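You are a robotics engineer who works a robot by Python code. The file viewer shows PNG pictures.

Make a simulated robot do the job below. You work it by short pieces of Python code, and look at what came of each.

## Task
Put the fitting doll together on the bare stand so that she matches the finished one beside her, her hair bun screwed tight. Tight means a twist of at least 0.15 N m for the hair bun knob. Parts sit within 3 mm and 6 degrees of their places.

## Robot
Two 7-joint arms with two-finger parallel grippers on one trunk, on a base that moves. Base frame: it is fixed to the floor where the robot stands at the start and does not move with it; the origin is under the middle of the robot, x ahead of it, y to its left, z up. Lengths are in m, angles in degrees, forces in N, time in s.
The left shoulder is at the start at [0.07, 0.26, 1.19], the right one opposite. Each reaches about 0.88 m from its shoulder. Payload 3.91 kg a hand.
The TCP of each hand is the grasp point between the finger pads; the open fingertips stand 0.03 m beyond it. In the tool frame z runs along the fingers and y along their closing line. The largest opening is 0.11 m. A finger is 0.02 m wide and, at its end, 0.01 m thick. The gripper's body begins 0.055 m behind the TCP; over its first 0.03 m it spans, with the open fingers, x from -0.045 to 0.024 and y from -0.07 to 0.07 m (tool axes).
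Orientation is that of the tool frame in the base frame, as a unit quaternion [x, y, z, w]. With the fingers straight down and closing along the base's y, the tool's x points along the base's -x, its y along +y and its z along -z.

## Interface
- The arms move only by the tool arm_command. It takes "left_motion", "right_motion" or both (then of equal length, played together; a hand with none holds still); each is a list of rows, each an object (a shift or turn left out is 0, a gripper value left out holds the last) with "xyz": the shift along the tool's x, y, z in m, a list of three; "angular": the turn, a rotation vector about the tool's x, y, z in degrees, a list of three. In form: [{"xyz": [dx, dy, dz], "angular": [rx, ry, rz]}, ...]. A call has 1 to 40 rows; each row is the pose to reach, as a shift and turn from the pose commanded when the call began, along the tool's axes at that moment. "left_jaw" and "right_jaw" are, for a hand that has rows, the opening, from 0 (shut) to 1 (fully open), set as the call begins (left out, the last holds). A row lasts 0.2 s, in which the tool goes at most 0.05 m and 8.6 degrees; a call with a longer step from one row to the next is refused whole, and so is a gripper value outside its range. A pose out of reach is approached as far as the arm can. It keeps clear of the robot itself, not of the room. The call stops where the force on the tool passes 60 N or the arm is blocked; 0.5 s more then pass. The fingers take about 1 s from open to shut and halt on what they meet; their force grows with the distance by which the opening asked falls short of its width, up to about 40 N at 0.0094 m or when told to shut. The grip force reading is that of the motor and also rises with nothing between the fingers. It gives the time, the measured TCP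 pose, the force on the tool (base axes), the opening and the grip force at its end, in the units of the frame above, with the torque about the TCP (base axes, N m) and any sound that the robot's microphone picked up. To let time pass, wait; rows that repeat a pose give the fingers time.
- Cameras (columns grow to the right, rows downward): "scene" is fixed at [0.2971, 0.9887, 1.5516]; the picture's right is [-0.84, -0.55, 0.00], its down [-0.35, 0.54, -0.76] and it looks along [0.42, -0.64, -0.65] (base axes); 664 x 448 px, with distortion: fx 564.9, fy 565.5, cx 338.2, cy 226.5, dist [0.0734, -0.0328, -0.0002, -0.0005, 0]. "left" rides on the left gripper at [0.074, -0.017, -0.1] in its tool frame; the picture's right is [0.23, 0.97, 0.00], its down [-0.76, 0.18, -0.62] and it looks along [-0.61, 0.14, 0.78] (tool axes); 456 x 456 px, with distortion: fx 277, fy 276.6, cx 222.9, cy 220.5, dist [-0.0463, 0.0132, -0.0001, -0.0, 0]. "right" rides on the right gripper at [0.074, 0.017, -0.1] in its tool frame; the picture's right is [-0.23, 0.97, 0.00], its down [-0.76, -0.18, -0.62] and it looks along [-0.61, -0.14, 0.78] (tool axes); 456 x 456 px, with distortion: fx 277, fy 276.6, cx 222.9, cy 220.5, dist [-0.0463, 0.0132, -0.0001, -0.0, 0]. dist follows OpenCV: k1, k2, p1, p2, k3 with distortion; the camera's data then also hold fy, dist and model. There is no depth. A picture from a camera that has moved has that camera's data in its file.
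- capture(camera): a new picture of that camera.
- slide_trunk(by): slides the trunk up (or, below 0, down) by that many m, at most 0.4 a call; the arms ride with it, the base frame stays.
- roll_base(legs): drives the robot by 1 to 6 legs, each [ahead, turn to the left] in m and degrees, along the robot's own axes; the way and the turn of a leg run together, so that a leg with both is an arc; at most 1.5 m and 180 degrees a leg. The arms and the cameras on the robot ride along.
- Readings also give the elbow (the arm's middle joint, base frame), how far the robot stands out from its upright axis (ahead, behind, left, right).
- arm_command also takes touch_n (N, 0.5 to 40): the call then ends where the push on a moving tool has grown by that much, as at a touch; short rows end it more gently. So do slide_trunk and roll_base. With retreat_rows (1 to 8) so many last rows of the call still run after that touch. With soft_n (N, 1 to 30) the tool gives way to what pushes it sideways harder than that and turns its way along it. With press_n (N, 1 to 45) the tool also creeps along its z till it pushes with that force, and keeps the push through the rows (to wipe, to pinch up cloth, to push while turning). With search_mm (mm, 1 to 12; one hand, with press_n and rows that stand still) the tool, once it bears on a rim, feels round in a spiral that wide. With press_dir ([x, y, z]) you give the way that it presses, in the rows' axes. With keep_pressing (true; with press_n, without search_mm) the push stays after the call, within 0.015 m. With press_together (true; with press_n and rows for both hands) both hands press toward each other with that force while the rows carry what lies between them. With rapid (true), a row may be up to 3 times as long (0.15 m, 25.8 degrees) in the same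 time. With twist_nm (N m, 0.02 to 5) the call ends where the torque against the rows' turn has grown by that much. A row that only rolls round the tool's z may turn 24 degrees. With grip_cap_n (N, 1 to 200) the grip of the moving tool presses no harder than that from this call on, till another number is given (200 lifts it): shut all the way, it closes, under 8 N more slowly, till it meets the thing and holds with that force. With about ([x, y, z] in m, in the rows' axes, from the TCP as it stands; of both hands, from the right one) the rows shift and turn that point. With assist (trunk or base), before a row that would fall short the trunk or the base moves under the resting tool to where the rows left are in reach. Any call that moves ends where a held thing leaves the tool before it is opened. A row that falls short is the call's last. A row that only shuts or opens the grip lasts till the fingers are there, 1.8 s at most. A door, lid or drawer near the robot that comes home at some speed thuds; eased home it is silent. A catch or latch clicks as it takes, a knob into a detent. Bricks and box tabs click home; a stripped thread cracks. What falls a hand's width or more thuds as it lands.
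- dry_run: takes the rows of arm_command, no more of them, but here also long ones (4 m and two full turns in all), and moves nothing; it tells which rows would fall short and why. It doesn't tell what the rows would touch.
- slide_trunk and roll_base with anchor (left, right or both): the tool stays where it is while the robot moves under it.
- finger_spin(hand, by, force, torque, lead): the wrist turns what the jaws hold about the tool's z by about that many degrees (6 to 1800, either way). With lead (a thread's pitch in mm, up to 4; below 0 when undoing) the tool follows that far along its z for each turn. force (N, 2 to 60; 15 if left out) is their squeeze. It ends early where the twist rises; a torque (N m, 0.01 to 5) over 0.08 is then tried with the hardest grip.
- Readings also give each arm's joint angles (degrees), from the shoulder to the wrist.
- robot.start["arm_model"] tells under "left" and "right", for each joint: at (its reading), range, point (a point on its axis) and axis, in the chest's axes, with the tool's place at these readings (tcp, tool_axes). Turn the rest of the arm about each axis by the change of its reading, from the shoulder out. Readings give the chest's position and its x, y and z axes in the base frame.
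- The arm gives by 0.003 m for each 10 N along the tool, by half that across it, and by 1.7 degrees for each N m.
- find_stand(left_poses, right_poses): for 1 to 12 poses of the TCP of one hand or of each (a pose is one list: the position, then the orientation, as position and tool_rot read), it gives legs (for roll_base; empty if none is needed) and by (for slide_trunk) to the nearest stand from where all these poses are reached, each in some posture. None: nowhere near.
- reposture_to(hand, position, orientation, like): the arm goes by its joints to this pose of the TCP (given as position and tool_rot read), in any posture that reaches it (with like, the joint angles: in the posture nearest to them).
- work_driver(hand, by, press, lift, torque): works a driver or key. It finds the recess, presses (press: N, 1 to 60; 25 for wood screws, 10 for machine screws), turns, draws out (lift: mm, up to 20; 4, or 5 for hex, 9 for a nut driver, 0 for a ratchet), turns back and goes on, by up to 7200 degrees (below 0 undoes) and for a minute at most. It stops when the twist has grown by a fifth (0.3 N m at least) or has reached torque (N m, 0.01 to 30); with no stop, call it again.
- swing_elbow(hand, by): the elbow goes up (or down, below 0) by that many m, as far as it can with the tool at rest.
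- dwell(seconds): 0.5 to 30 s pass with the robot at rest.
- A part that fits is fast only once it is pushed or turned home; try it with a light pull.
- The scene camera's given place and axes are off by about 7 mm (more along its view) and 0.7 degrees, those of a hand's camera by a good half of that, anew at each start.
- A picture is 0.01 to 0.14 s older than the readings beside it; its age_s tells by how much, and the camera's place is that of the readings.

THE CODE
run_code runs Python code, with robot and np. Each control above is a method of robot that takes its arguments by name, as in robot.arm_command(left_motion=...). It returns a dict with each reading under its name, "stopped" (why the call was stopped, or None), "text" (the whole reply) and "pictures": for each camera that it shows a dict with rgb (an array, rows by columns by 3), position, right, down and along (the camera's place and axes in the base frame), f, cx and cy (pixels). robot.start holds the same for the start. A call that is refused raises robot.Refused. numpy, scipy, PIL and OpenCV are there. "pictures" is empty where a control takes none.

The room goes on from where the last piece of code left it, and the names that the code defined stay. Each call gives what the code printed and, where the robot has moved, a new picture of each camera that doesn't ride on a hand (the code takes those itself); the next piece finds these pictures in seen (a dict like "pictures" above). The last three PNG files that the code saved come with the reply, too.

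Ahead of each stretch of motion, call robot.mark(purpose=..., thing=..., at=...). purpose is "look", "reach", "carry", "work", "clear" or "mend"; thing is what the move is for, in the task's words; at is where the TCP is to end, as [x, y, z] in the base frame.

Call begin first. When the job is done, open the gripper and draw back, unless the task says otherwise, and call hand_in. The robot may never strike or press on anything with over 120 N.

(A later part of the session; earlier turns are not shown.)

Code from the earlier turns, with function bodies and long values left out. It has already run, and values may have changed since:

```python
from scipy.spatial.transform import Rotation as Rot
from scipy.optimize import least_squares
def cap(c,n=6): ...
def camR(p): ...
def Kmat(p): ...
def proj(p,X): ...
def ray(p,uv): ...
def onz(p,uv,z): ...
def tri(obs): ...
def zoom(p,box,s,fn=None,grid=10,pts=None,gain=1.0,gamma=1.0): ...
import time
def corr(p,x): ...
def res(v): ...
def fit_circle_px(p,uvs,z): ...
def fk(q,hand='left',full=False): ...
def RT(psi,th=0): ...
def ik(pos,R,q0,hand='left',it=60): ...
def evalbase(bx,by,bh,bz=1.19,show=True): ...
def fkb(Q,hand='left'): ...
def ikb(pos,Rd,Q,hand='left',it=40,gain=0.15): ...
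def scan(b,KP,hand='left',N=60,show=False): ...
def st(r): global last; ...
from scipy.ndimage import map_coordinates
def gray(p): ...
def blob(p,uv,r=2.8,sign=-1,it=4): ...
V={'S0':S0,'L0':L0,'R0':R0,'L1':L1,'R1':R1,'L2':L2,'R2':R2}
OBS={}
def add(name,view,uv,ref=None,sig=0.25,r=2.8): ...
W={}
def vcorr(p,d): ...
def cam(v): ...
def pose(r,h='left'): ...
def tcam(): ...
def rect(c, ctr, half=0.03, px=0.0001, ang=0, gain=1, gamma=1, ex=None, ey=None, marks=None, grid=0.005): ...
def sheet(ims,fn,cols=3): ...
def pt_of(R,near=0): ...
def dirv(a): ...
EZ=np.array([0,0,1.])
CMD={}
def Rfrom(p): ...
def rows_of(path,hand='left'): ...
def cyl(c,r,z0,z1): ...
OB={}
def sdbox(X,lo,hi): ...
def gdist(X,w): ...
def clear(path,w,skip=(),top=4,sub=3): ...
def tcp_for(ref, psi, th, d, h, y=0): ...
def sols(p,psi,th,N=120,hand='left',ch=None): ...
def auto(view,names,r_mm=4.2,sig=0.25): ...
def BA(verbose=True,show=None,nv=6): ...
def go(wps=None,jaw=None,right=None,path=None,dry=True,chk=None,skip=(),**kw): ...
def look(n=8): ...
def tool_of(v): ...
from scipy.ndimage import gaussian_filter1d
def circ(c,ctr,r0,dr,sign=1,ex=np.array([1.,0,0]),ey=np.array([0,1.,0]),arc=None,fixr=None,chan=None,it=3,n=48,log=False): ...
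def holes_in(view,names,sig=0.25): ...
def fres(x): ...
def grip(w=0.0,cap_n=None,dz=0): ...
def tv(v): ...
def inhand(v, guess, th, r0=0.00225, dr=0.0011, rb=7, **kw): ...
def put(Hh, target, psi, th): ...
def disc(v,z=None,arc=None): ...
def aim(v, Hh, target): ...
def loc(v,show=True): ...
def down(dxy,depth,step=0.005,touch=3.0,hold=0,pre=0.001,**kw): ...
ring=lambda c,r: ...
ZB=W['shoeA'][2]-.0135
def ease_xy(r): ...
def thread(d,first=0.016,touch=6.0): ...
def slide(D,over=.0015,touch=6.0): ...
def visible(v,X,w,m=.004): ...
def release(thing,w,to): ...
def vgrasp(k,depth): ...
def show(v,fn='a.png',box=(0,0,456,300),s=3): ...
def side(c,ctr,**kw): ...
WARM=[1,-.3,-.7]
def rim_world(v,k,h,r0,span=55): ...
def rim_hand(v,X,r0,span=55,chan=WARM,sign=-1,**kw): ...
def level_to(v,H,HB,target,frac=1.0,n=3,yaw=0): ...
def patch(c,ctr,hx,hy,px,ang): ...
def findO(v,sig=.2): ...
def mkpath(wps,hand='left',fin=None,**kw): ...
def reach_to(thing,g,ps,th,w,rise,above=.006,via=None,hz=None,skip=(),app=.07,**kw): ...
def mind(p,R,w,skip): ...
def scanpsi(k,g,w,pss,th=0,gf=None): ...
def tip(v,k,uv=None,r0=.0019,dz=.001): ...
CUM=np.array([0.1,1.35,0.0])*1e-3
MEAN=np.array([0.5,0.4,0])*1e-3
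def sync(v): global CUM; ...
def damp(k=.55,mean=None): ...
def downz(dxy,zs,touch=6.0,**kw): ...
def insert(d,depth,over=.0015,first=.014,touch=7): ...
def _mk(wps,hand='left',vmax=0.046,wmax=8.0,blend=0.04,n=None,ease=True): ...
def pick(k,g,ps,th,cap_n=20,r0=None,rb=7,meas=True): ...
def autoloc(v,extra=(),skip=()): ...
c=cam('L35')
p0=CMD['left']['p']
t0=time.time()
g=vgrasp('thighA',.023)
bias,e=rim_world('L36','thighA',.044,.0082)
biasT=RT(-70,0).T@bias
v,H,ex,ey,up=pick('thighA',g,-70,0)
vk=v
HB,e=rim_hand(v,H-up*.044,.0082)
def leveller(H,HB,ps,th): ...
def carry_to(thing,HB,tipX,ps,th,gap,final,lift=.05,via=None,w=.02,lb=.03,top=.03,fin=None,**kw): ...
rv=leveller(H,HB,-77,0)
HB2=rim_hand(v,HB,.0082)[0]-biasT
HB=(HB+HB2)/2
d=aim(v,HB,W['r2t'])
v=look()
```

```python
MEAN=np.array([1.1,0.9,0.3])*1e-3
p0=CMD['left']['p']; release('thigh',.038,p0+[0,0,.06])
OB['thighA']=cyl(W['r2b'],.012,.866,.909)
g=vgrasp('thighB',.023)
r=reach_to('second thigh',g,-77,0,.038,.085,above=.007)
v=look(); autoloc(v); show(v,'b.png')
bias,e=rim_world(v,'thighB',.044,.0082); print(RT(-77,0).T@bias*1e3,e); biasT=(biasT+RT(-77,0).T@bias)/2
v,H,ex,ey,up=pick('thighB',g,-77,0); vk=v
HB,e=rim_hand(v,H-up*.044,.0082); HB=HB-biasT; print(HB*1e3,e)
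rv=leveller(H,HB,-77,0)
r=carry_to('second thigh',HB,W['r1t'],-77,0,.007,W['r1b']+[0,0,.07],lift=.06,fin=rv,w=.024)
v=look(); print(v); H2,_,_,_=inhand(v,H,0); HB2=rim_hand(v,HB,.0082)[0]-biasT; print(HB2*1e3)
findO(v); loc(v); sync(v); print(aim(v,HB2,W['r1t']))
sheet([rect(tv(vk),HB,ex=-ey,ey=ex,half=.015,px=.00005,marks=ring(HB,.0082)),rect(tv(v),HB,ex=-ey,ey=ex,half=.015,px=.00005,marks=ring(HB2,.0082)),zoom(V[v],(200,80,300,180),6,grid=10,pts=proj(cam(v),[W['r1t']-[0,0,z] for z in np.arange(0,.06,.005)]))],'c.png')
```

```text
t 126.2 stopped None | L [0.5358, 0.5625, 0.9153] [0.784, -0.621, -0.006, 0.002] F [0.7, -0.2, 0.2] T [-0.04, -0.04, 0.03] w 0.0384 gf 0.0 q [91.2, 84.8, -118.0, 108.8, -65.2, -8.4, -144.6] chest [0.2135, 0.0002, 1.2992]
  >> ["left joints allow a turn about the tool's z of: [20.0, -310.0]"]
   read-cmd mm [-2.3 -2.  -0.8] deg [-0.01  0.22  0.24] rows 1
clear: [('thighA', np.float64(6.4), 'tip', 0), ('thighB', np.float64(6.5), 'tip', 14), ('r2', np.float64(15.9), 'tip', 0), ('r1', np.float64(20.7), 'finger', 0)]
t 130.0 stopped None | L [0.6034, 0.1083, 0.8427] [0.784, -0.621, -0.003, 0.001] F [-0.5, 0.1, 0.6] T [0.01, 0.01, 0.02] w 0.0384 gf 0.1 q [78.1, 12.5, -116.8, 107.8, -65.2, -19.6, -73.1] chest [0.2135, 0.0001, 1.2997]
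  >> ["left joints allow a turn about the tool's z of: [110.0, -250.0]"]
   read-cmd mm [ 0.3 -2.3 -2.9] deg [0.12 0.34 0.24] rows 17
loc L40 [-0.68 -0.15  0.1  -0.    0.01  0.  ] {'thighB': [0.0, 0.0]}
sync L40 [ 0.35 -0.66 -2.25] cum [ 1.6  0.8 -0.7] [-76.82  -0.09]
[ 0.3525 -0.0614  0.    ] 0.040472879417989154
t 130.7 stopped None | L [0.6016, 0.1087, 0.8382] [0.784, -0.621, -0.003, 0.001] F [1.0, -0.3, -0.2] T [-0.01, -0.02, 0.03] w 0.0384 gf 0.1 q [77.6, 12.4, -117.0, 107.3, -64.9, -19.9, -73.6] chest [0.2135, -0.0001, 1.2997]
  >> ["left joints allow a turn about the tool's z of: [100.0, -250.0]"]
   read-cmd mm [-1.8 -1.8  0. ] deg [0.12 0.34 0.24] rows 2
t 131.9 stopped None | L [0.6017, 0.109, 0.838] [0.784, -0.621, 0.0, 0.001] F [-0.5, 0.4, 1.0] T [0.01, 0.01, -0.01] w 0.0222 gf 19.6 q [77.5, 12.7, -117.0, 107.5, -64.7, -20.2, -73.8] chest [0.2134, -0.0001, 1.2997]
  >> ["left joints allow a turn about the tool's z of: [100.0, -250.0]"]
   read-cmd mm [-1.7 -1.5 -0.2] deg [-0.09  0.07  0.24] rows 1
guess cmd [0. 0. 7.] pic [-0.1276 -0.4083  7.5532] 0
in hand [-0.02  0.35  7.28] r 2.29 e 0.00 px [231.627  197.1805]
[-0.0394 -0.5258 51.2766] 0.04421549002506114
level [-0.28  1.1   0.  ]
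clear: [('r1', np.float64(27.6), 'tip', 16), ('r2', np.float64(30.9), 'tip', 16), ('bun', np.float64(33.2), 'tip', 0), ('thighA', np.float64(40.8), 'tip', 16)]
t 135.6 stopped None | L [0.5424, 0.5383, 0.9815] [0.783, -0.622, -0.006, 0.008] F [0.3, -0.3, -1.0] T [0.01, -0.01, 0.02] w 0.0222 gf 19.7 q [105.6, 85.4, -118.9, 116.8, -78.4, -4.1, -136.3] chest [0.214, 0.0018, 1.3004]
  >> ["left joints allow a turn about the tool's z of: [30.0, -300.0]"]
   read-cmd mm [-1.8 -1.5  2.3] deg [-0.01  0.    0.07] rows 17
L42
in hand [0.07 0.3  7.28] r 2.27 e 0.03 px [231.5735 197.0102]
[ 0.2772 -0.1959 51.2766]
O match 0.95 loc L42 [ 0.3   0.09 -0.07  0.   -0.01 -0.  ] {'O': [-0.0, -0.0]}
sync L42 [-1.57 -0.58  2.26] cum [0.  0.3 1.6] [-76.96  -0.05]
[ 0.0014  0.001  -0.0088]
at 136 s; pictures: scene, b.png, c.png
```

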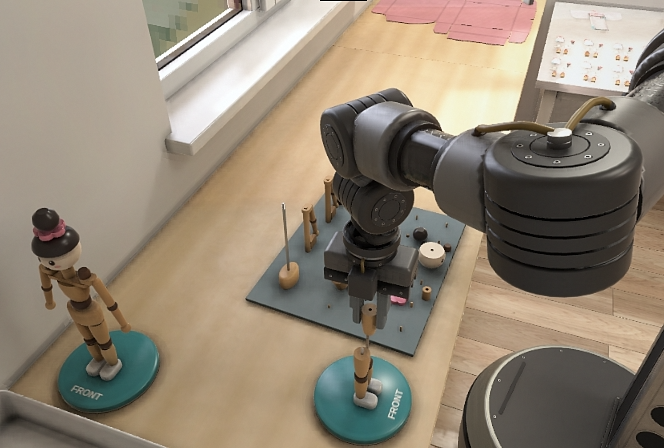

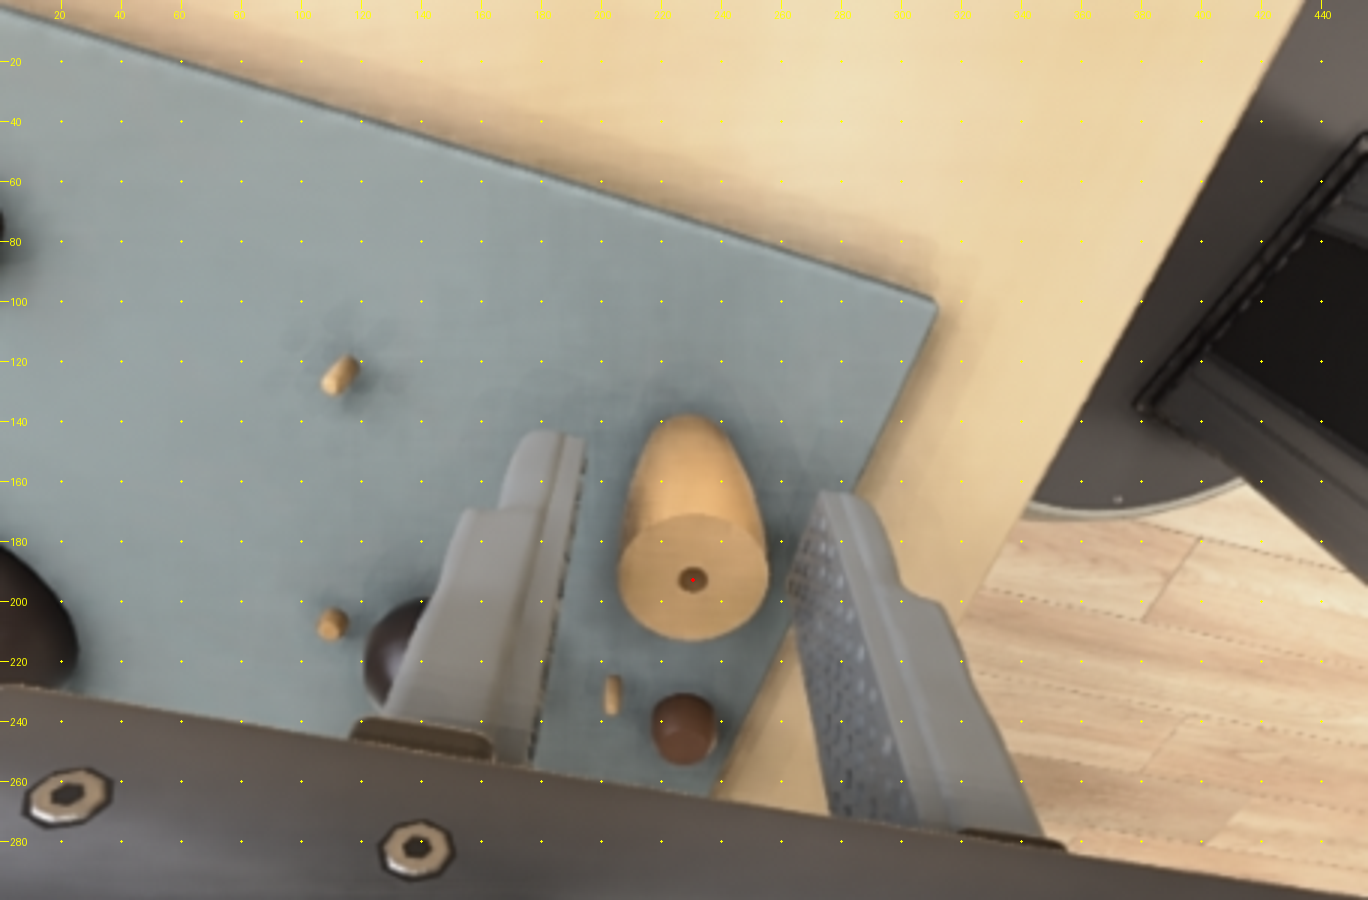

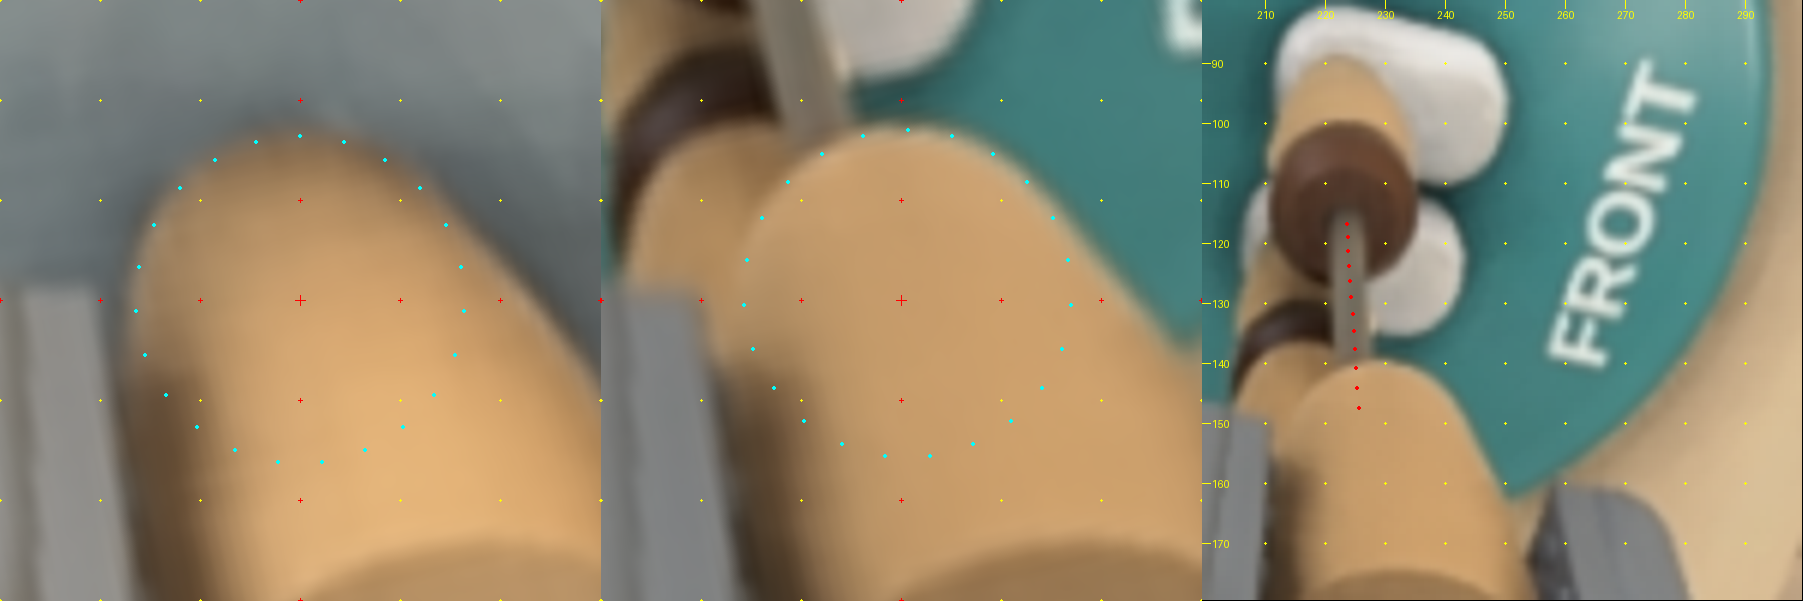

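```python
HB=(HB+HB2)/2; d=aim(v,HB,W['r1t']); d[2]+=.0007; print(d,damp())
r=insert(d,.056,over=.0008)
v=look(); print(v); findO(v); loc(v); sync(v); print(aim(v,HB,W['r1b']+[0,0,.0693]))
zoom(V[v],(100,20,360,280),4,'a.png',grid=20)
```

```text
[ 0.0013  0.0008 -0.0081] [-0.0006 -0.0004  0.    ]
t 137.5 stopped None | L [0.5439, 0.5389, 0.9593] [0.783, -0.622, -0.006, 0.008] F [-0.4, -0.3, 0.0] T [-0.01, 0.0, -0.01] w 0.0224 gf 19.9 q [102.2, 84.3, -120.3, 114.9, -73.8, -5.6, -137.7] chest [0.2142, 0.0016, 1.3004]
  >> ["left joints allow a turn about the tool's z of: [30.0, -310.0]"]
   read-cmd mm [ 0.6 -0.8 -2.1] deg [-0.01  0.    0.07] rows 7
t 140.2 stopped None | L [0.543, 0.5381, 0.9163] [0.784, -0.62, -0.006, 0.007] F [-0.9, 1.2, 4.8] T [0.04, -0.01, 0.0] w 0.0224 gf 19.2 q [94.9, 81.7, -122.9, 111.4, -64.3, -8.6, -139.6] chest [0.2127, -0.0001, 1.2989]
  >> ["left joints allow a turn about the tool's z of: [30.0, -310.0]"]
   read-cmd mm [-0.3 -1.6 -0.3] deg [ 0.09 -0.07  0.32] rows 12
L43
O match 0.95 loc L43 [-0.45 -0.84 -0.02 -0.01  0.01  0.01] {'O': [0.0, -0.0]}
sync L43 [0.94 0.05 0.45] cum [1.  0.3 2.1] [-76.93  -0.03]
[-0.0004  0.0003 -0.0004]
at 140 s; pictures: scene, a.png
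```

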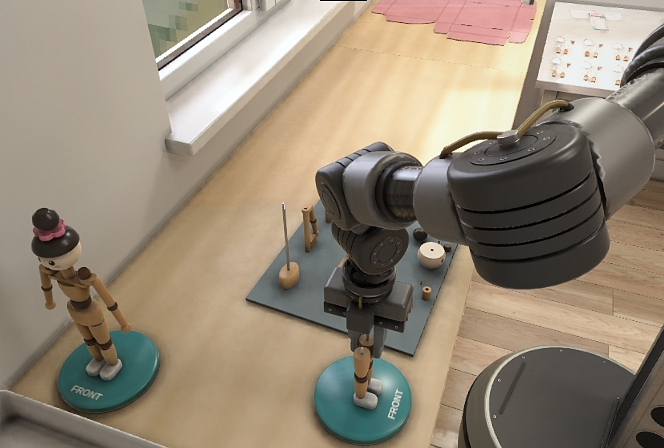

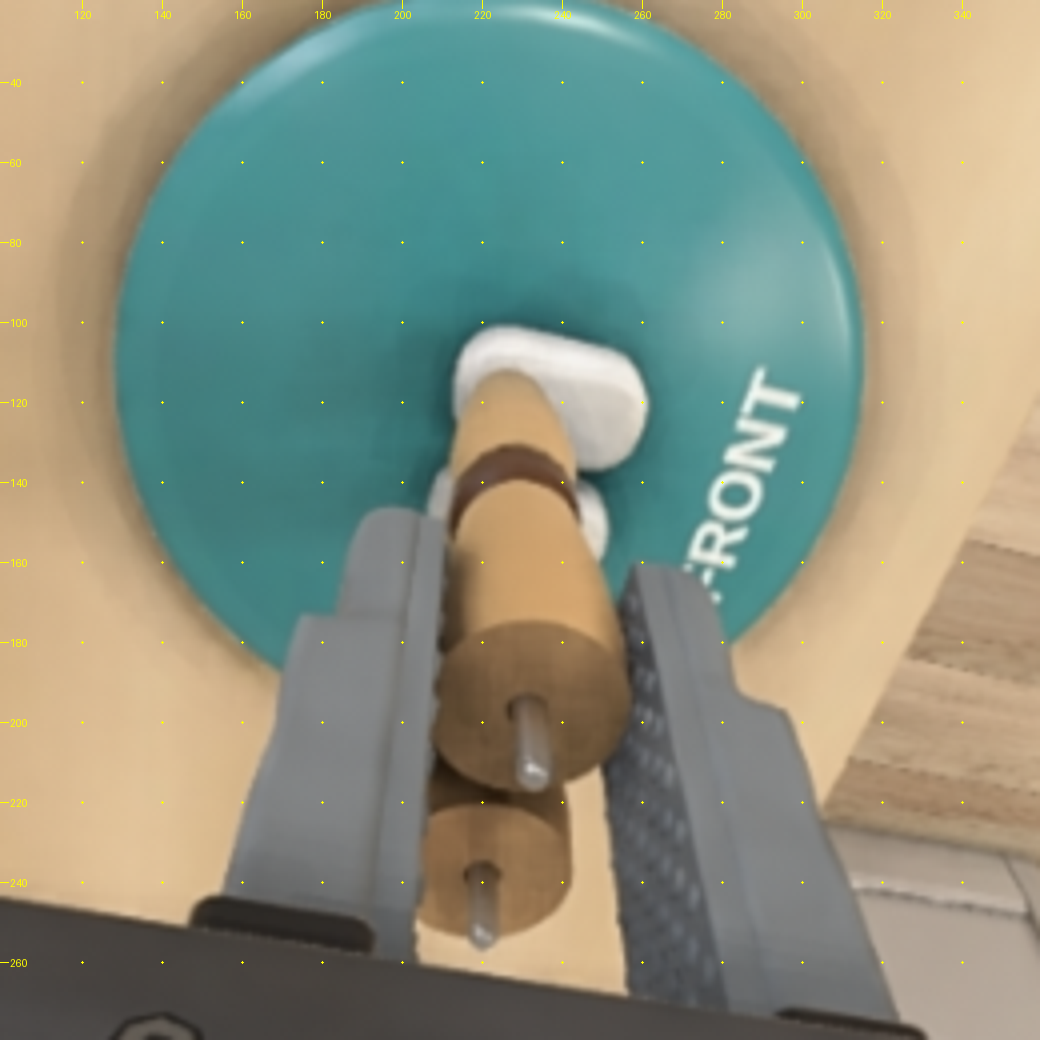

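```python
def outline(c,ctr,a0,b0,ang,arc=(0,360),dr=.004,chan=WARM,ex=None,ey=None,n=120,pw=None):
    g=c['f32']@np.array(chan,float); ctr=np.array(ctr,float)
    if ex is None: ex=np.array([1.,0,0]); ey=np.array([0,1.,0])
    arcs=[arc] if np.ndim(arc)==1 else arc
    t=np.radians(np.concatenate([np.linspace(u,w,int(n*(w-u)/360)+2) for u,w in arcs])); A=np.radians(ang)
    rr=1/np.sqrt((np.cos(t)/a0)**2+(np.sin(t)/b0)**2); D=np.cos(t+A)[:,None]*ex+np.sin(t+A)[:,None]*ey; off=np.arange(-dr,dr,5e-5)
    uv=proj(c,(ctr+(rr[:,None]+off)[...,None]*D[:,None]).reshape(-1,3)); I=map_coordinates(g,[uv[:,1],uv[:,0]],order=3,mode='nearest').reshape(len(t),-1)
    G=-gaussian_filter1d(I,4,axis=1,order=1,mode='nearest'); R_=(rr+off[G.argmax(1)])*1e3; P=np.c_[R_*np.cos(t+A),R_*np.sin(t+A)]
    def f(x):
        Q=P-x[:2]; cs,sn=np.cos(np.radians(x[2])),np.sin(np.radians(x[2])); u=Q@[cs,sn]; w=Q@[-sn,cs]; e=pw or x[5]
        return np.linalg.norm(Q,axis=1)*(1-(np.abs(u/x[3])**e+np.abs(w/x[4])**e)**(-1/e))+0*x[5]
    s=least_squares(f,[0,0,ang,a0*1e3,b0*1e3,2.2],loss='cauchy',f_scale=.15)
    print('outline',np.round(s.x,2),'e %.2f'%np.median(np.abs(s.fun))); return s.x,ctr+P[:,:1]*1e-3*ex+P[:,1:]*1e-3*ey
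ims=[]
for v_,dz in(('L32',.012),('L33',.012),('L2',.012),('L1',.012)):
    ctr=W['spb']-[0,0,dz]; x,P_=outline(cam(v_),ctr,.025,.018,100); ims.append(rect(cam(v_),ctr,half=.035,px=.035/300,ang=10,marks=P_))
ims.append(side(cam('L0'),W['spb']-[0,0,.01],half=.035,px=.035/300)); ims.append(rect(cam('L28'),W['chest'],half=.04,px=.04/300,ang=100))
sheet(ims,'b.png')
print(np.degrees(np.arctan2(*(W['c1']-W['c2'])[1::-1])),np.degrees(np.arctan2(*(W['peg1']-W['peg2'])[1::-1])),W['spt'],W['spb'],W['peg1'],W['peg2'],W['chest'])
```

```text
outline [  1.04  -0.12 105.5   27.12  17.61   2.15] e 0.14
outline [ -0.02   1.05 105.13  29.21  17.78   1.94] e 0.18
outline [ -0.33   0.12 103.17  26.11  20.13   2.16] e 0.10
outline [ -0.21  -0.31 102.54  26.97  21.08   2.11] e 0.14
99.72778000037653 99.68374583580417 [0.7842 0.4153 0.9723] [0.7843 0.4153 0.8177] [0.6909 0.3963 0.8446] [0.6999 0.3434 0.8446] [0.6953 0.3697 0.8297]
at 140 s; pictures: b.png
```

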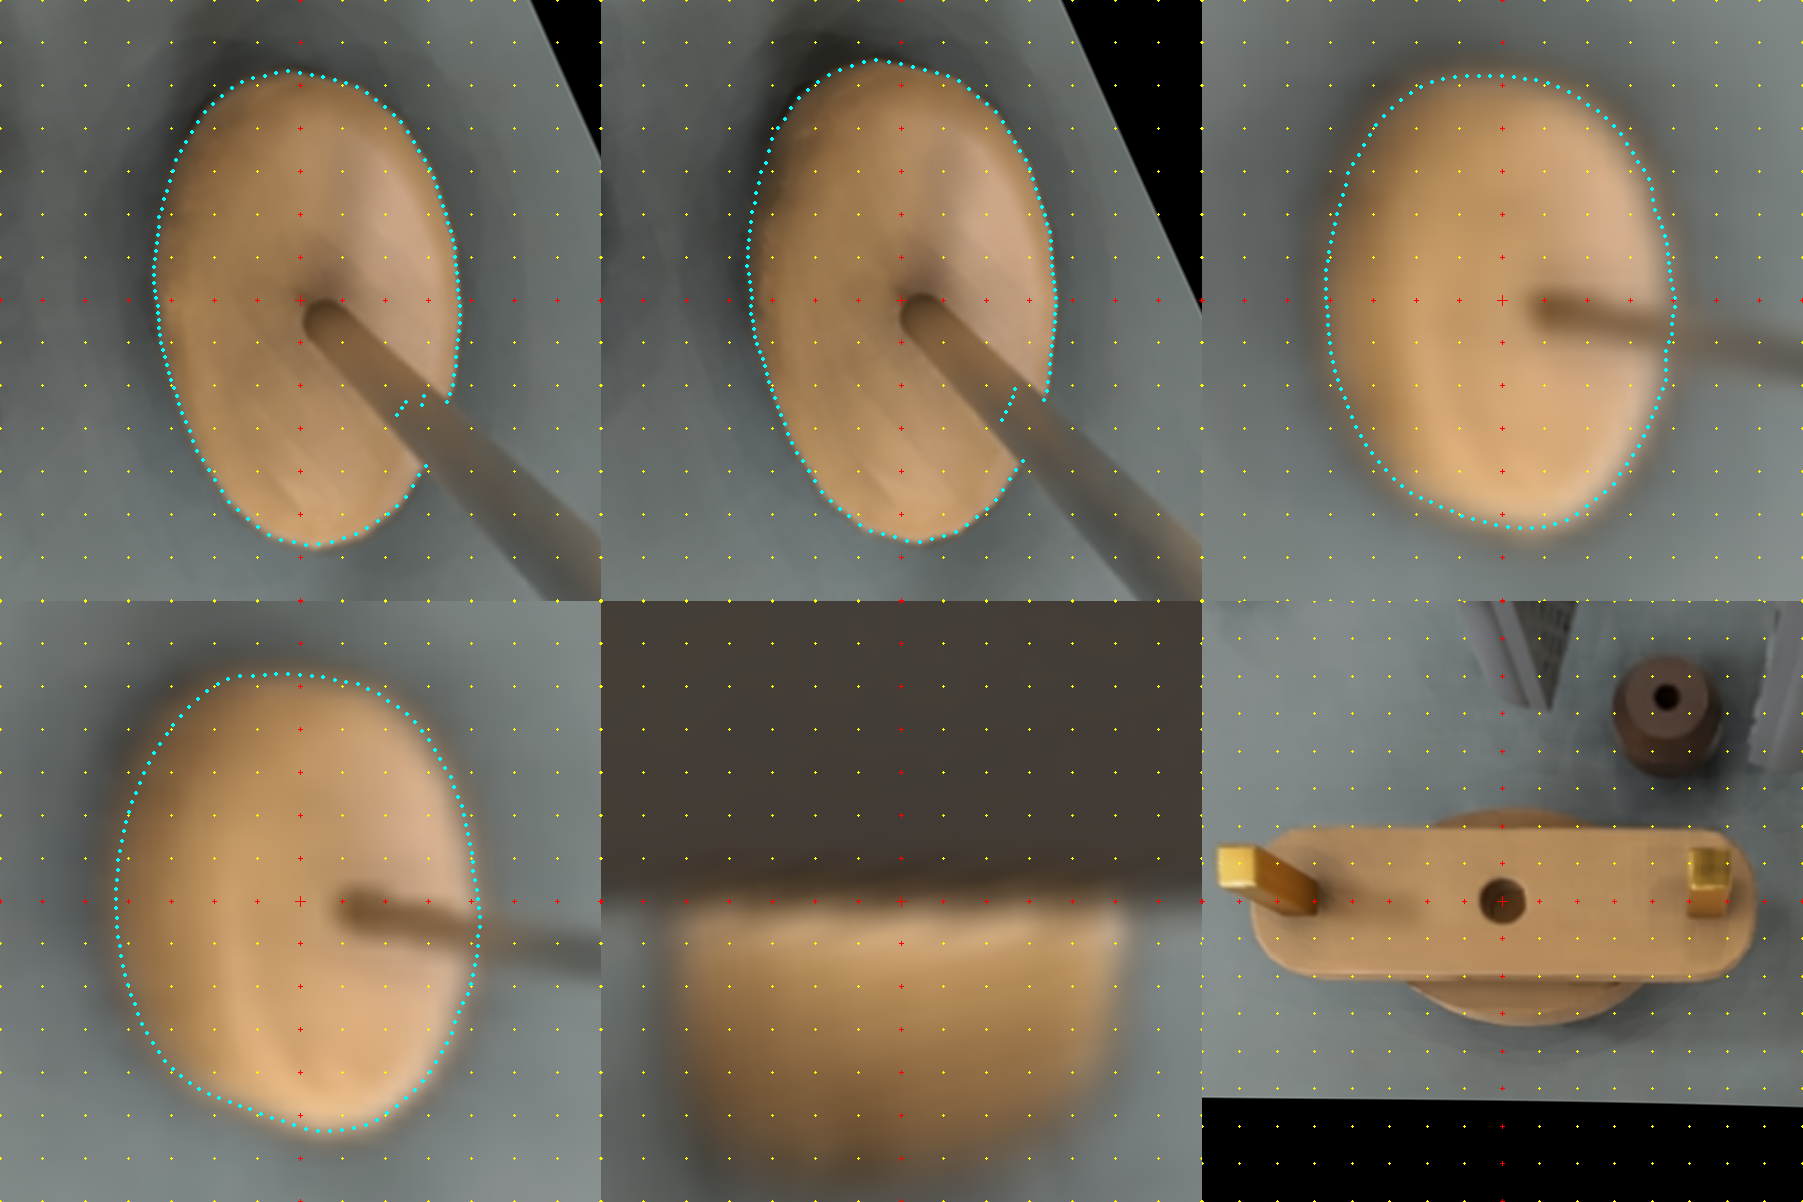

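```python
cS=cam('S0'); n_=np.cross(ray(cS,(10,391.5)),ray(cS,(160,446)))
for vv,uvs in(('L2',[(445,15),(382,205)]),('L0',[(415,115),(362,260)])):
    for uv in uvs:
        c=cam(vv); d_=ray(c,uv); print(vv,c['position']+d_*((cS['position']-c['position'])@n_)/(d_@n_))
OB['bin']=np.array([[x,.735+(x-.4)*.23+y,z] for x in np.arange(.38,.86,.015) for y in(0,.05,.1) for z in(.85,.9,.93)])
PP,TP=-80.3,50
gp=np.array([.78425,.4153,.8085]); g=gp-RT(PP,TP)@[0,0,.018]; print(g)
p0=CMD['left']['p']; release('second thigh',.046,p0+[0,0,.06])
OB['thighB']=cyl(W['r1b'],.012,.866,.909)
robot.mark(purpose='reach',thing='pelvis',at=g.tolist())
hov=g-dirv(PP)*.008+[0,0,.012]
pl=mkpath([(p0+[0,0,.075],-77,0,.03),([.68,.50,.99],-79,30,.08),(g-dirv(PP)*.045+[0,0,.065],PP,TP,.05),(hov,PP,TP)])
r=go(path=pl,chk=.046)
v=look(); autoloc(v); show(v,'a.png')
```

```text
L2 [0.5022 0.7384 0.8281]
L2 [0.815  0.8196 0.8535]
L0 [0.4127 0.7134 0.8167]
L0 [0.686  0.7819 0.8329]
[0.7819 0.4289 0.8201]
t 141.8 stopped None | L [0.543, 0.5384, 0.9164] [0.783, -0.622, -0.007, 0.008] F [0.6, 0.2, -0.3] T [0.0, 0.01, -0.02] w 0.0464 gf 0.0 q [95.0, 81.8, -122.8, 111.4, -64.4, -8.4, -139.6] chest [0.2139, 0.0003, 1.3009]
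  >> ["left joints allow a turn about the tool's z of: [30.0, -310.0]"]
   read-cmd mm [-1.2 -1.3 -0.6] deg [0.07 0.09 0.07] rows 1
clear: [('pelvis', np.float64(7.9), 'tip', 12), ('thighB', np.float64(10.5), 'tip', 0), ('thighA', np.float64(15.2), 'tip', 0), ('r1', np.float64(19.7), 'tip', 0)]
t 144.7 stopped None | L [0.7791, 0.4355, 0.8302] [0.693, -0.584, 0.322, 0.275] F [0.1, 0.5, 0.2] T [0.01, 0.01, 0.02] w 0.0464 gf 0.1 q [63.0, 42.4, -110.8, 35.4, -26.0, 64.8, -150.2] chest [0.2141, 0.0001, 1.3013]
  >> ["left joints allow a turn about the tool's z of: [80.0, -340.0]"]
   read-cmd mm [-1.5 -1.3 -1.9] deg [-0.14  0.27 -0.08] rows 13
loc L44 [-0.89  0.59  0.14  0.    0.01 -0.01] {'chest': [0.0, 0.0]}
sync L44 [-0.55  0.55 -2.69] cum [ 0.4  0.9 -0.6] [-80.36  50.11]
at 145 s; pictures: scene, a.png
```

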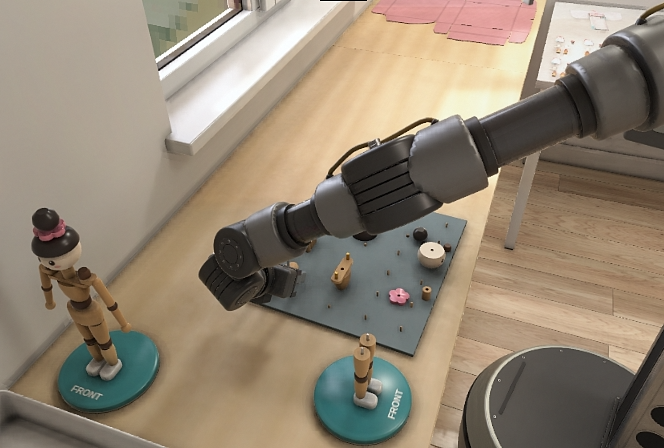

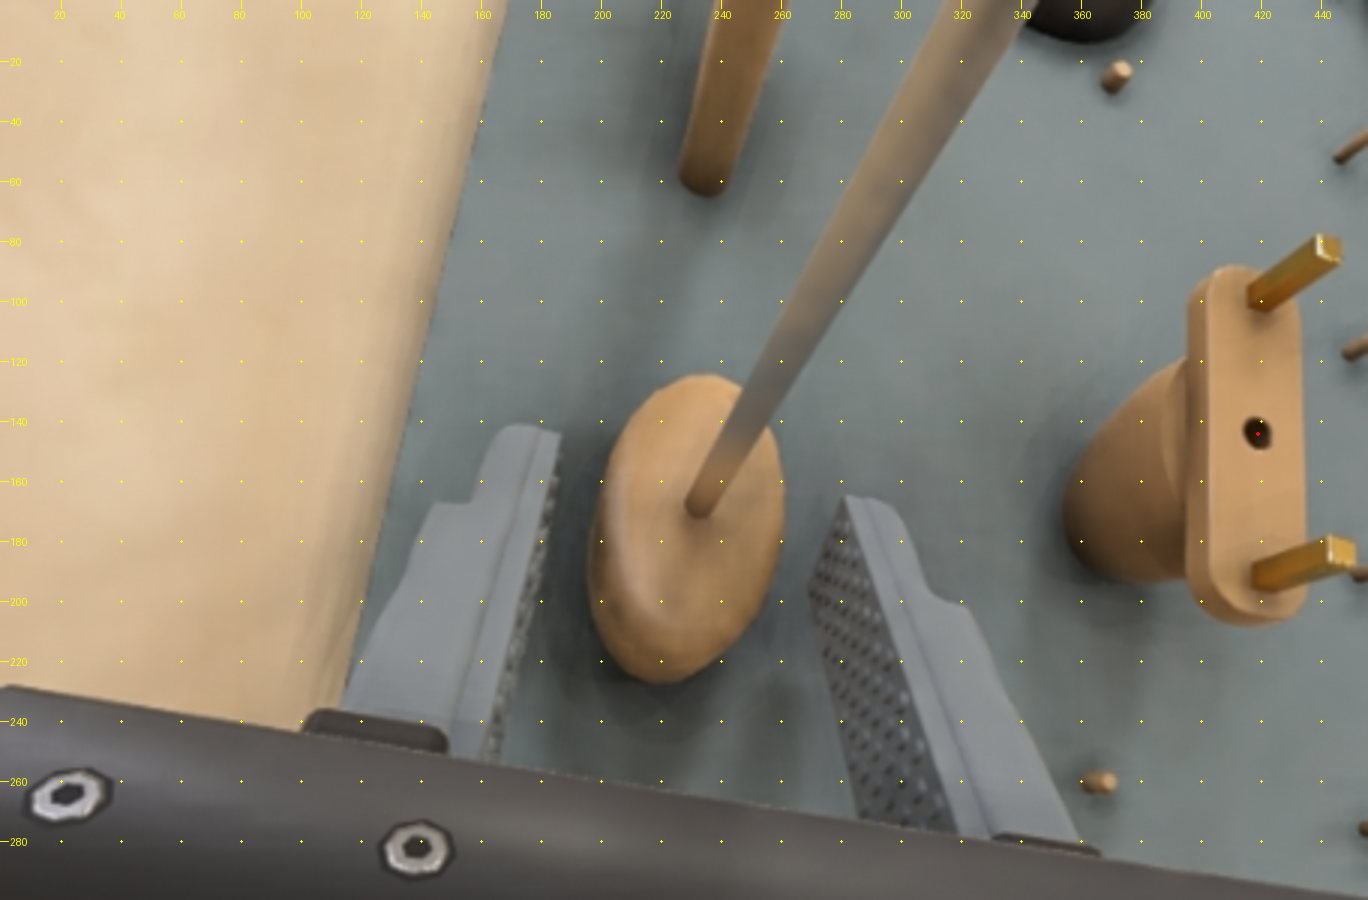

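```python
def rodscan(c,base,hs,axis=EZ,r0=.0025,dr=.0016):
    out=[]
    for h in hs:
        X=base+h*axis; d=X-c['position']; e=np.cross(d,axis); e/=np.linalg.norm(e); s=np.arange(-r0-dr-.001,r0+dr+.001,2e-5)
        uv=proj(c,X+s[:,None]*e)
        if uv.min()<2 or uv.max()>c['f32'].shape[1]-3: continue
        I=np.stack([map_coordinates(c['f32'][...,k],[uv[:,1],uv[:,0]],order=3) for k in range(3)],1); G=np.linalg.norm(gaussian_filter1d(I,8,axis=0,order=1,mode='nearest'),axis=1)
        l=np.where(np.abs(s+r0)<dr,G,0).argmax(); r_=np.where(np.abs(s-r0)<dr,G,0).argmax(); out.append((h,(s[l]+s[r_])/2,(s[r_]-s[l])/2,X+e*(s[l]+s[r_])/2))
    return out
add('peg1','L44',(446.2,183.3),sig=.6); add('peg2','L44',(442.7,82.3),sig=.6); add('p3','L44',(373,23.3),sig=.5); add('spb','L44',(233,167.3),sig=.8)
BA(show=['spb','spt','peg1','peg2','chest'],nv=1); sync('L44')
for v_ in('L32','L44'):
    print(v_,[(round(h*1e3),round(o*1e3,2),round(w*1e3,2)) for h,o,w,_ in rodscan(cam(v_),W['spb'],np.arange(.01,.11,.008))])
from scipy.spatial import ConvexHull
def silpts(c,ctr,**kw):
    x,P_=outline(c,ctr,.026,.018,100,**kw); return proj(c,P_)
def hull_dist(U,Pp):
    h=ConvexHull(Pp); return (U@h.equations[:,:2].T+h.equations[:,2]).max(1)
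KZ=np.array([0,.007,.014,.02,.025,.029]); TT=np.linspace(0,2*np.pi,72,endpoint=False)
def pelvis_pts(prm):
    a,b=prm[0]*1e-3,prm[1]*1e-3; s=np.r_[prm[2:5],1,prm[5:7]]
    return np.array([[a*si*np.cos(t),b*si*np.sin(t),z] for si,z in zip(s,KZ) for t in TT])
SP={v_:silpts(cam(v_),W['spb']-[0,0,.012]) for v_ in('L32','L44','L1')}
def fp_(x):
    X=pelvis_pts(x[3:])@Rot.from_euler('z',x[2],degrees=True).as_matrix().T+np.r_[W['spb'][:2]+x[:2]*1e-3,ZB]
    return np.concatenate([hull_dist(U,proj(cam_[v_],X)) for v_,U in SP.items()]+[(x[5:]-[.8,.9,.97,.93,.6])/.15])
cam_={v_:cam(v_) for v_ in SP}
s=least_squares(fp_,[0,0,100,26,17,.8,.9,.97,.93,.6],loss='cauchy',f_scale=.4,diff_step=1e-3,x_scale=[1,1,2,1,1,.05,.05,.05,.05,.05]); print(s.x,np.median(np.abs(s.fun))); PEL=s.x
```

```text
cost 76.7 n 378
scene [-0.92  0.74 -2.22 -0.1   0.08 -0.11] +- [1.56 1.78 1.52 0.09 0.08 0.09]
left [-3.49  2.46  6.06  0.32  0.19 -0.22] +- [0.14 0.29 0.5  0.04 0.04 0.05]
L44 [-0.61  0.56  0.26  0.    0.01 -0.01]
spb [0.7841 0.4154 0.8188] [0.4 0.4 1.2] {}
spt [0.7841 0.4154 0.9729] [0.4 0.4 1. ] {}
peg1 [0.691  0.3963 0.8447] [0.2 0.2 0.6] {}
peg2 [0.7    0.3433 0.8448] [0.2 0.3 0.6] {}
chest [0.6954 0.3697 0.8299] [0.2 0.2 0.6] {}
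sync L44 [ 0.28 -0.04  0.12] cum [ 0.7  0.8 -0.5] [-80.36  50.11]
L32 [(10, np.float64(-0.29), np.float64(2.51)), (18, np.float64(-0.32), np.float64(2.5)), (26, np.float64(-0.31), np.float64(2.45)), (34, np.float64(-0.28), np.float64(2.42)), (42, np.float64(0.79), np.float64(3.29)), (50, np.float64(-0.33), np.float64(2.39)), (58, np.float64(-0.27), np.float64(2.45)), (66, np.float64(-0.21), np.float64(2.39)), (74, np.float64(-0.25), np.float64(2.45))]
L44 [(10, np.float64(-0.07), np.float64(2.47)), (18, np.float64(-0.06), np.float64(2.42)), (26, np.float64(0.0), np.float64(2.42)), (34, np.float64(-0.04), np.float64(2.42)), (42, np.float64(0.03), np.float64(2.41)), (50, np.float64(0.06), np.float64(2.36)), (58, np.float64(0.13), np.float64(2.31)), (66, np.float64(0.09), np.float64(2.39)), (74, np.float64(-0.03), np.float64(2.51)), (82, np.float64(0.08), np.float64(2.42))]
outline [  1.16  -0.44 105.37  27.34  17.53   2.17] e 0.17
outline [-0.33 -0.72 96.73 28.93 16.72  2.18] e 0.17
outline [ -0.33  -0.4  102.98  26.9   20.96   2.16] e 0.17
[ 0.2718  0.1825 99.4417 26.1587 16.1458  0.8251  0.909   1.0104  0.9912  0.6   ] 0.24832606632462273
at 145 s; pictures: none, as the robot has not moved
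```

```python
PC=np.array([.78425,.4156,ZB]); gp=PC+[0,0,.020]; g=gp-RT(PP,TP)@[0,0,.018]
r=go([(g+.5*(CUM-MEAN),PP,TP)],vmax=.012,dry=False)
r=grip(0,30); v=vp=look(); 
c=cam(v); 
autoloc(v)
zoom(V[v],(0,0,456,300),4,'a.png',grid=20,pts=proj(cam(v),[W[k] for k in('peg1','peg2','p3','chest')]+[PC+[0,0,.03+h] for h in np.arange(0,.1,.01)]))
print([(round(h*1e3),round(o*1e3,2),round(w*1e3,2)) for h,o,w,_ in rodscan(cam(v),PC+[0,0,.03],np.arange(.01,.11,.008))])
```

```text
t 145.6 stopped None | L [0.7808, 0.4276, 0.8208] [0.693, -0.584, 0.322, 0.274] F [0.0, -0.2, 0.0] T [0.0, 0.0, 0.05] w 0.0464 gf 0.1 q [61.8, 41.2, -110.3, 34.3, -25.2, 64.4, -149.7] chest [0.214, 0.0002, 1.3013]
  >> ["left joints allow a turn about the tool's z of: [80.0, -340.0]"]
   read-cmd mm [-0.9 -1.6  1.2] deg [-0.06  0.2  -0.04] rows 3
t 146.6 stopped None | L [0.7814, 0.429, 0.8188] [0.693, -0.584, 0.322, 0.274] F [-0.2, 0.8, 1.0] T [0.03, 0.04, 0.06] w 0.0309 gf 27.2 q [61.7, 41.0, -110.5, 33.8, -24.9, 64.8, -149.6] chest [0.2138, 0.0003, 1.3013]
  >> ["left joints allow a turn about the tool's z of: [80.0, -340.0]"]
   read-cmd mm [-0.3 -0.2 -0.8] deg [-0.06  0.2  -0.04] rows 1
loc L45 [ 0.03 -0.16  0.12 -0.    0.    0.  ] {'chest': [0.0, -0.0]}
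sync L45 [-0.42  1.11  0.23] cum [ 0.3  1.9 -0.3] [-80.17  50.09]
[(10, np.float64(0.52), np.float64(2.46)), (18, np.float64(0.5), np.float64(2.46)), (26, np.float64(0.52), np.float64(2.44)), (34, np.float64(0.47), np.float64(2.39)), (42, np.float64(0.58), np.float64(2.38)), (50, np.float64(0.58), np.float64(2.38)), (58, np.float64(0.6), np.float64(2.38)), (66, np.float64(0.57), np.float64(2.41)), (74, np.float64(0.58), np.float64(2.4))]
at 147 s; pictures: scene, a.png
```

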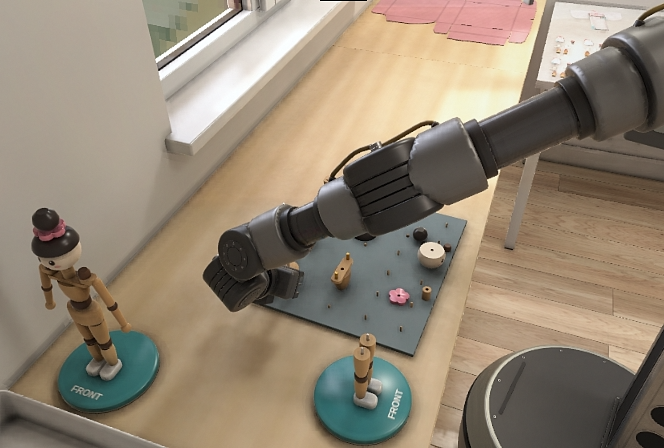

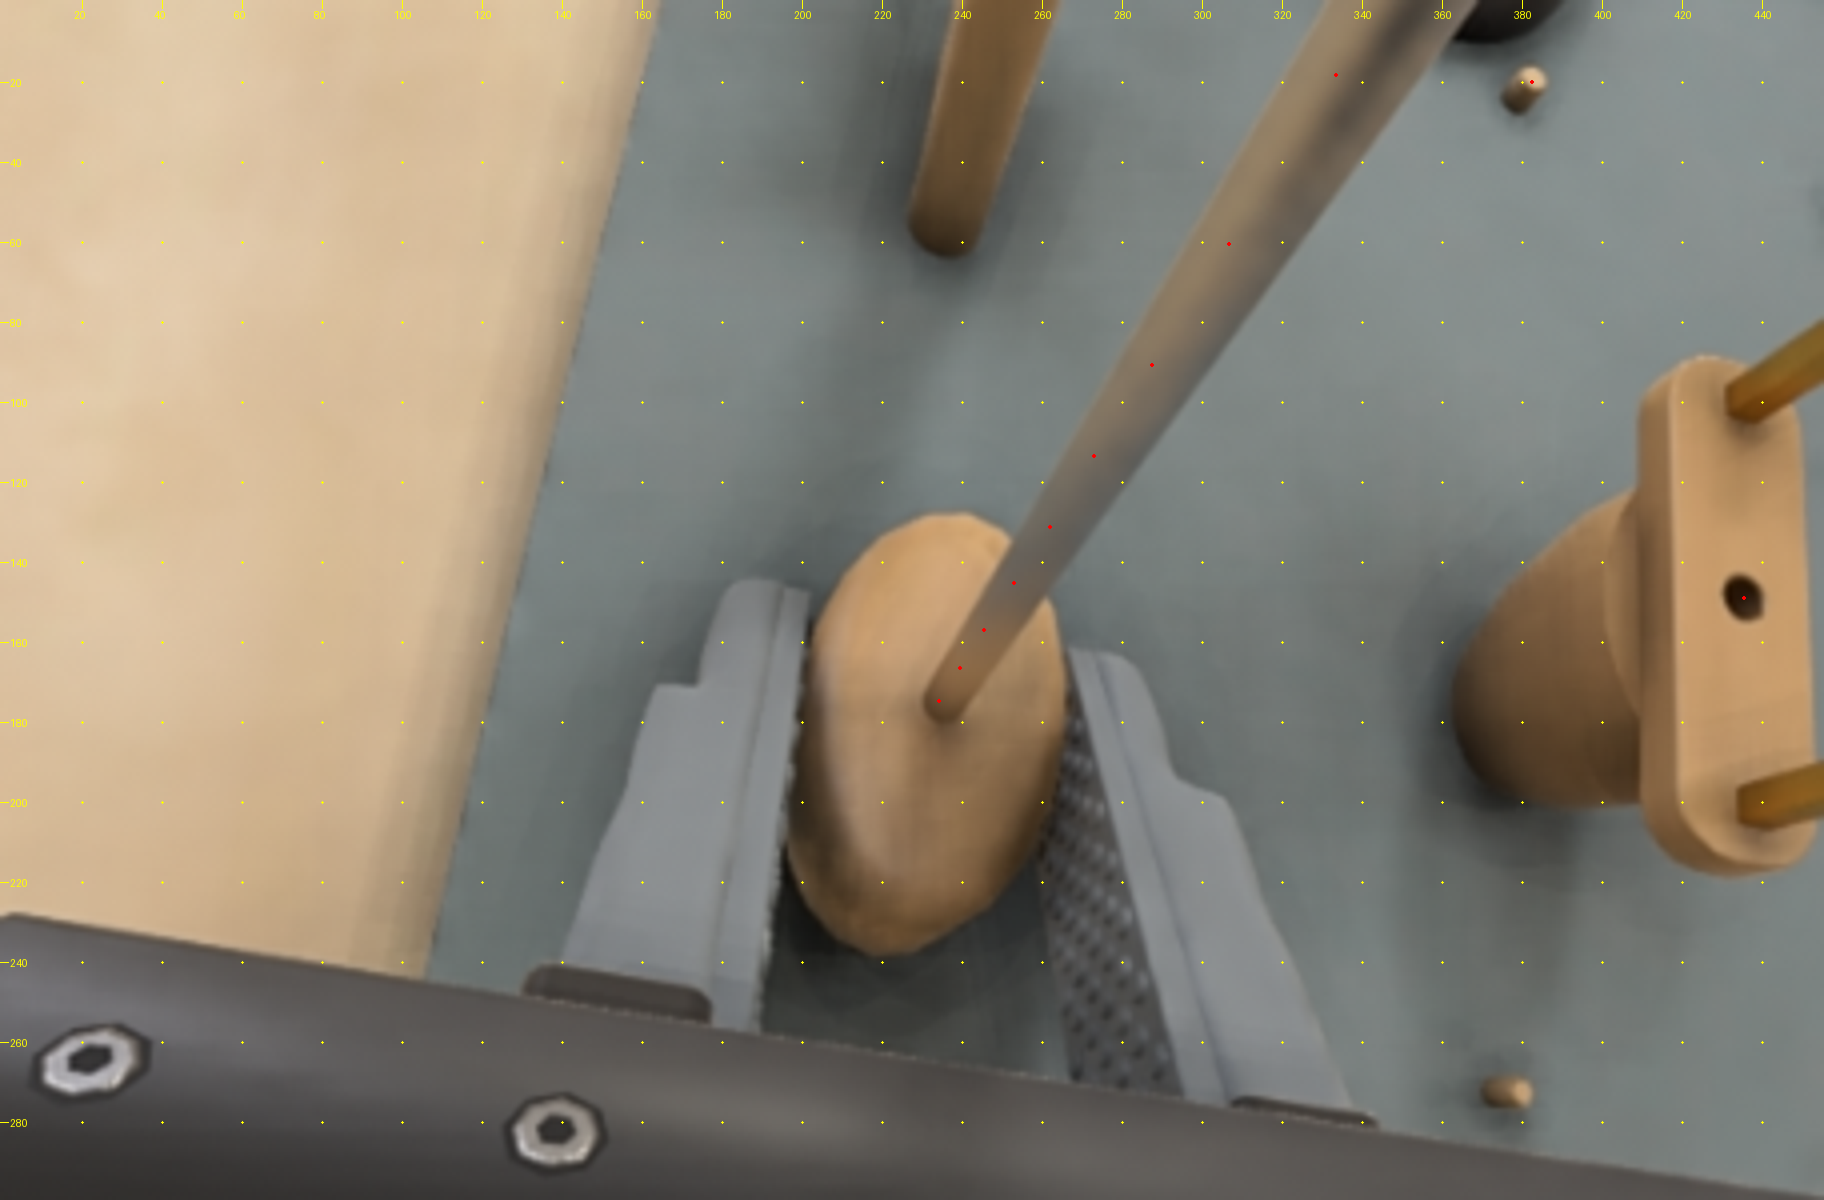

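```python
add('p3',vp,(382.2,19),sig=.5); loc(vp); sync(vp)
p,R=tool_of(vp); up=R.T@EZ; ex=R.T@dirv(PP); ey=np.cross(up,ex); B0=R.T@(PC-p)
def pel_hand(v,B0,arcs=[(-50,-35),(-12,50),(135,225)]):
    t=tv(v); x,P_=outline(t,B0+up*.018,.027,.0165,0,arc=arcs,ex=ex,ey=ey); U=proj(t,P_)
    rs=rodscan(t,B0+up*.03,np.arange(.008,.078,.005),axis=up); RP=np.array([q[3] for q in rs]); RW=np.array([q[2] for q in rs]); c0=t['position']; F=np.stack([ex,ey,up],1)
    def mod(x):
        Rm=F@Rot.from_rotvec(np.radians([x[3],x[4],x[2]])).as_matrix(); return B0+up*.02+(x[0]*ex+x[1]*ey)*1e-3-Rm[:,2]*.02,Rm
    def f(x):
        b,Rm=mod(x); X=pelvis_pts(PEL[3:])@Rm.T+b; n=np.cross(b-c0,Rm[:,2]); n/=np.linalg.norm(n)
        return np.r_[hull_dist(U,proj(t,X))*.45/.15,(RP-c0)@n*1e3/.08,x[4]/.15]
    s=least_squares(f,np.zeros(5)+.01,loss='cauchy',f_scale=1.5,diff_step=1e-2); b,Rm=mod(s.x); print('pelvis in hand',np.round(s.x,2),'e',np.round(np.median(np.abs(s.fun)),2),'rod w',np.round(RW*1e3,2))
    return b,Rm,P_
Bh,Rh,P_=pel_hand(vp,B0)
mid=(W['r1t']+W['r2t'])/2; LEG=np.degrees(np.arctan2(*(W['r2t']-W['r1t'])[1::-1])); print(LEG)
def orient_for(Rh,head):  # tool orientation that stands the part upright with its x axis along head
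    return Rot.from_euler('z',head,degrees=True).as_matrix()@Rh.T
Rt=orient_for(Rh,LEG-180); ps,th=pt_of(Rt,-77); fin=Rot.from_matrix(Rt@RT(ps,th).T).as_rotvec(); print(ps,th,np.degrees(fin))
OB.pop('pelvis')
p0=CMD['left']['p']
r=carry_to('pelvis',Bh,mid,ps,th,.008,mid-[0,0,.012],lift=.06,lb=.025,fin=fin,w=.031,via=[(p0+[-.05,.04,.15],-79,50,.07)])
v=look(); print(v); Bh2,Rh2,P2=pel_hand(v,B0)
findO(v)
sheet([rect(tv(vp),B0+up*.018,ex=-ey,ey=ex,half=.035,marks=P_),rect(tv(v),B0+up*.018,ex=-ey,ey=ex,half=.035,marks=P2)],'b.png'); show(v,'c.png')
```

```text
loc L45 [-0.33 -0.51 -0.26  0.01  0.01 -0.01] {'chest': [-0.0, -0.1], 'p3': [0.2, 0.6]}
sync L45 [-0.38 -0.33 -0.39] cum [-0.1  1.6 -0.7] [-80.18  50.08]
outline [ 1.4  -1.12 -4.57 28.9  16.61  2.1 ] e 0.10
pelvis in hand [-0.56 -0.47 -1.86 -1.13 -3.23] e 0.64 rod w [2.46 2.4  2.44 2.41 2.43 2.33 2.35 2.37 2.36 2.35 2.35 2.38 2.37 2.4  2.39]
103.18330349780214
-74.86540905118494 46.87887732083554 [ 0.2688 -0.9766  0.    ]
clear: [('r1', np.float64(19.8), 'tip', 12), ('r2', np.float64(19.9), 'tip', 12), ('thighB', np.float64(25.4), 'tip', 12), ('thighA', np.float64(25.6), 'tip', 12)]
t 149.6 stopped None | L [0.5363, 0.5646, 0.9592] [0.726, -0.561, 0.32, 0.237] F [-0.5, 0.3, -0.4] T [0.02, -0.04, -0.01] w 0.0309 gf 26.6 q [81.6, 92.6, -113.2, 86.8, -47.2, 48.0, -165.7] chest [0.2135, 0.0003, 1.3013]
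  >> ["left joints allow a turn about the tool's z of: [0.0, -340.0]"]
   read-cmd mm [ 1.3 -1.1 -1.8] deg [-0.08  0.14 -0.15] rows 13
L46
outline [ 1.53 -1.04 -4.5  28.83 16.68  2.06] e 0.20
pelvis in hand [-0.08 -0.56 -1.58  0.26 -0.07] e 1.09 rod w [2.43 2.39 2.42 2.43 2.43 2.37 2.29 2.37 2.36 2.38 2.39 2.72 2.43 2.54 2.43]
O match 0.94
at 150 s; pictures: scene, b.png, c.png
```

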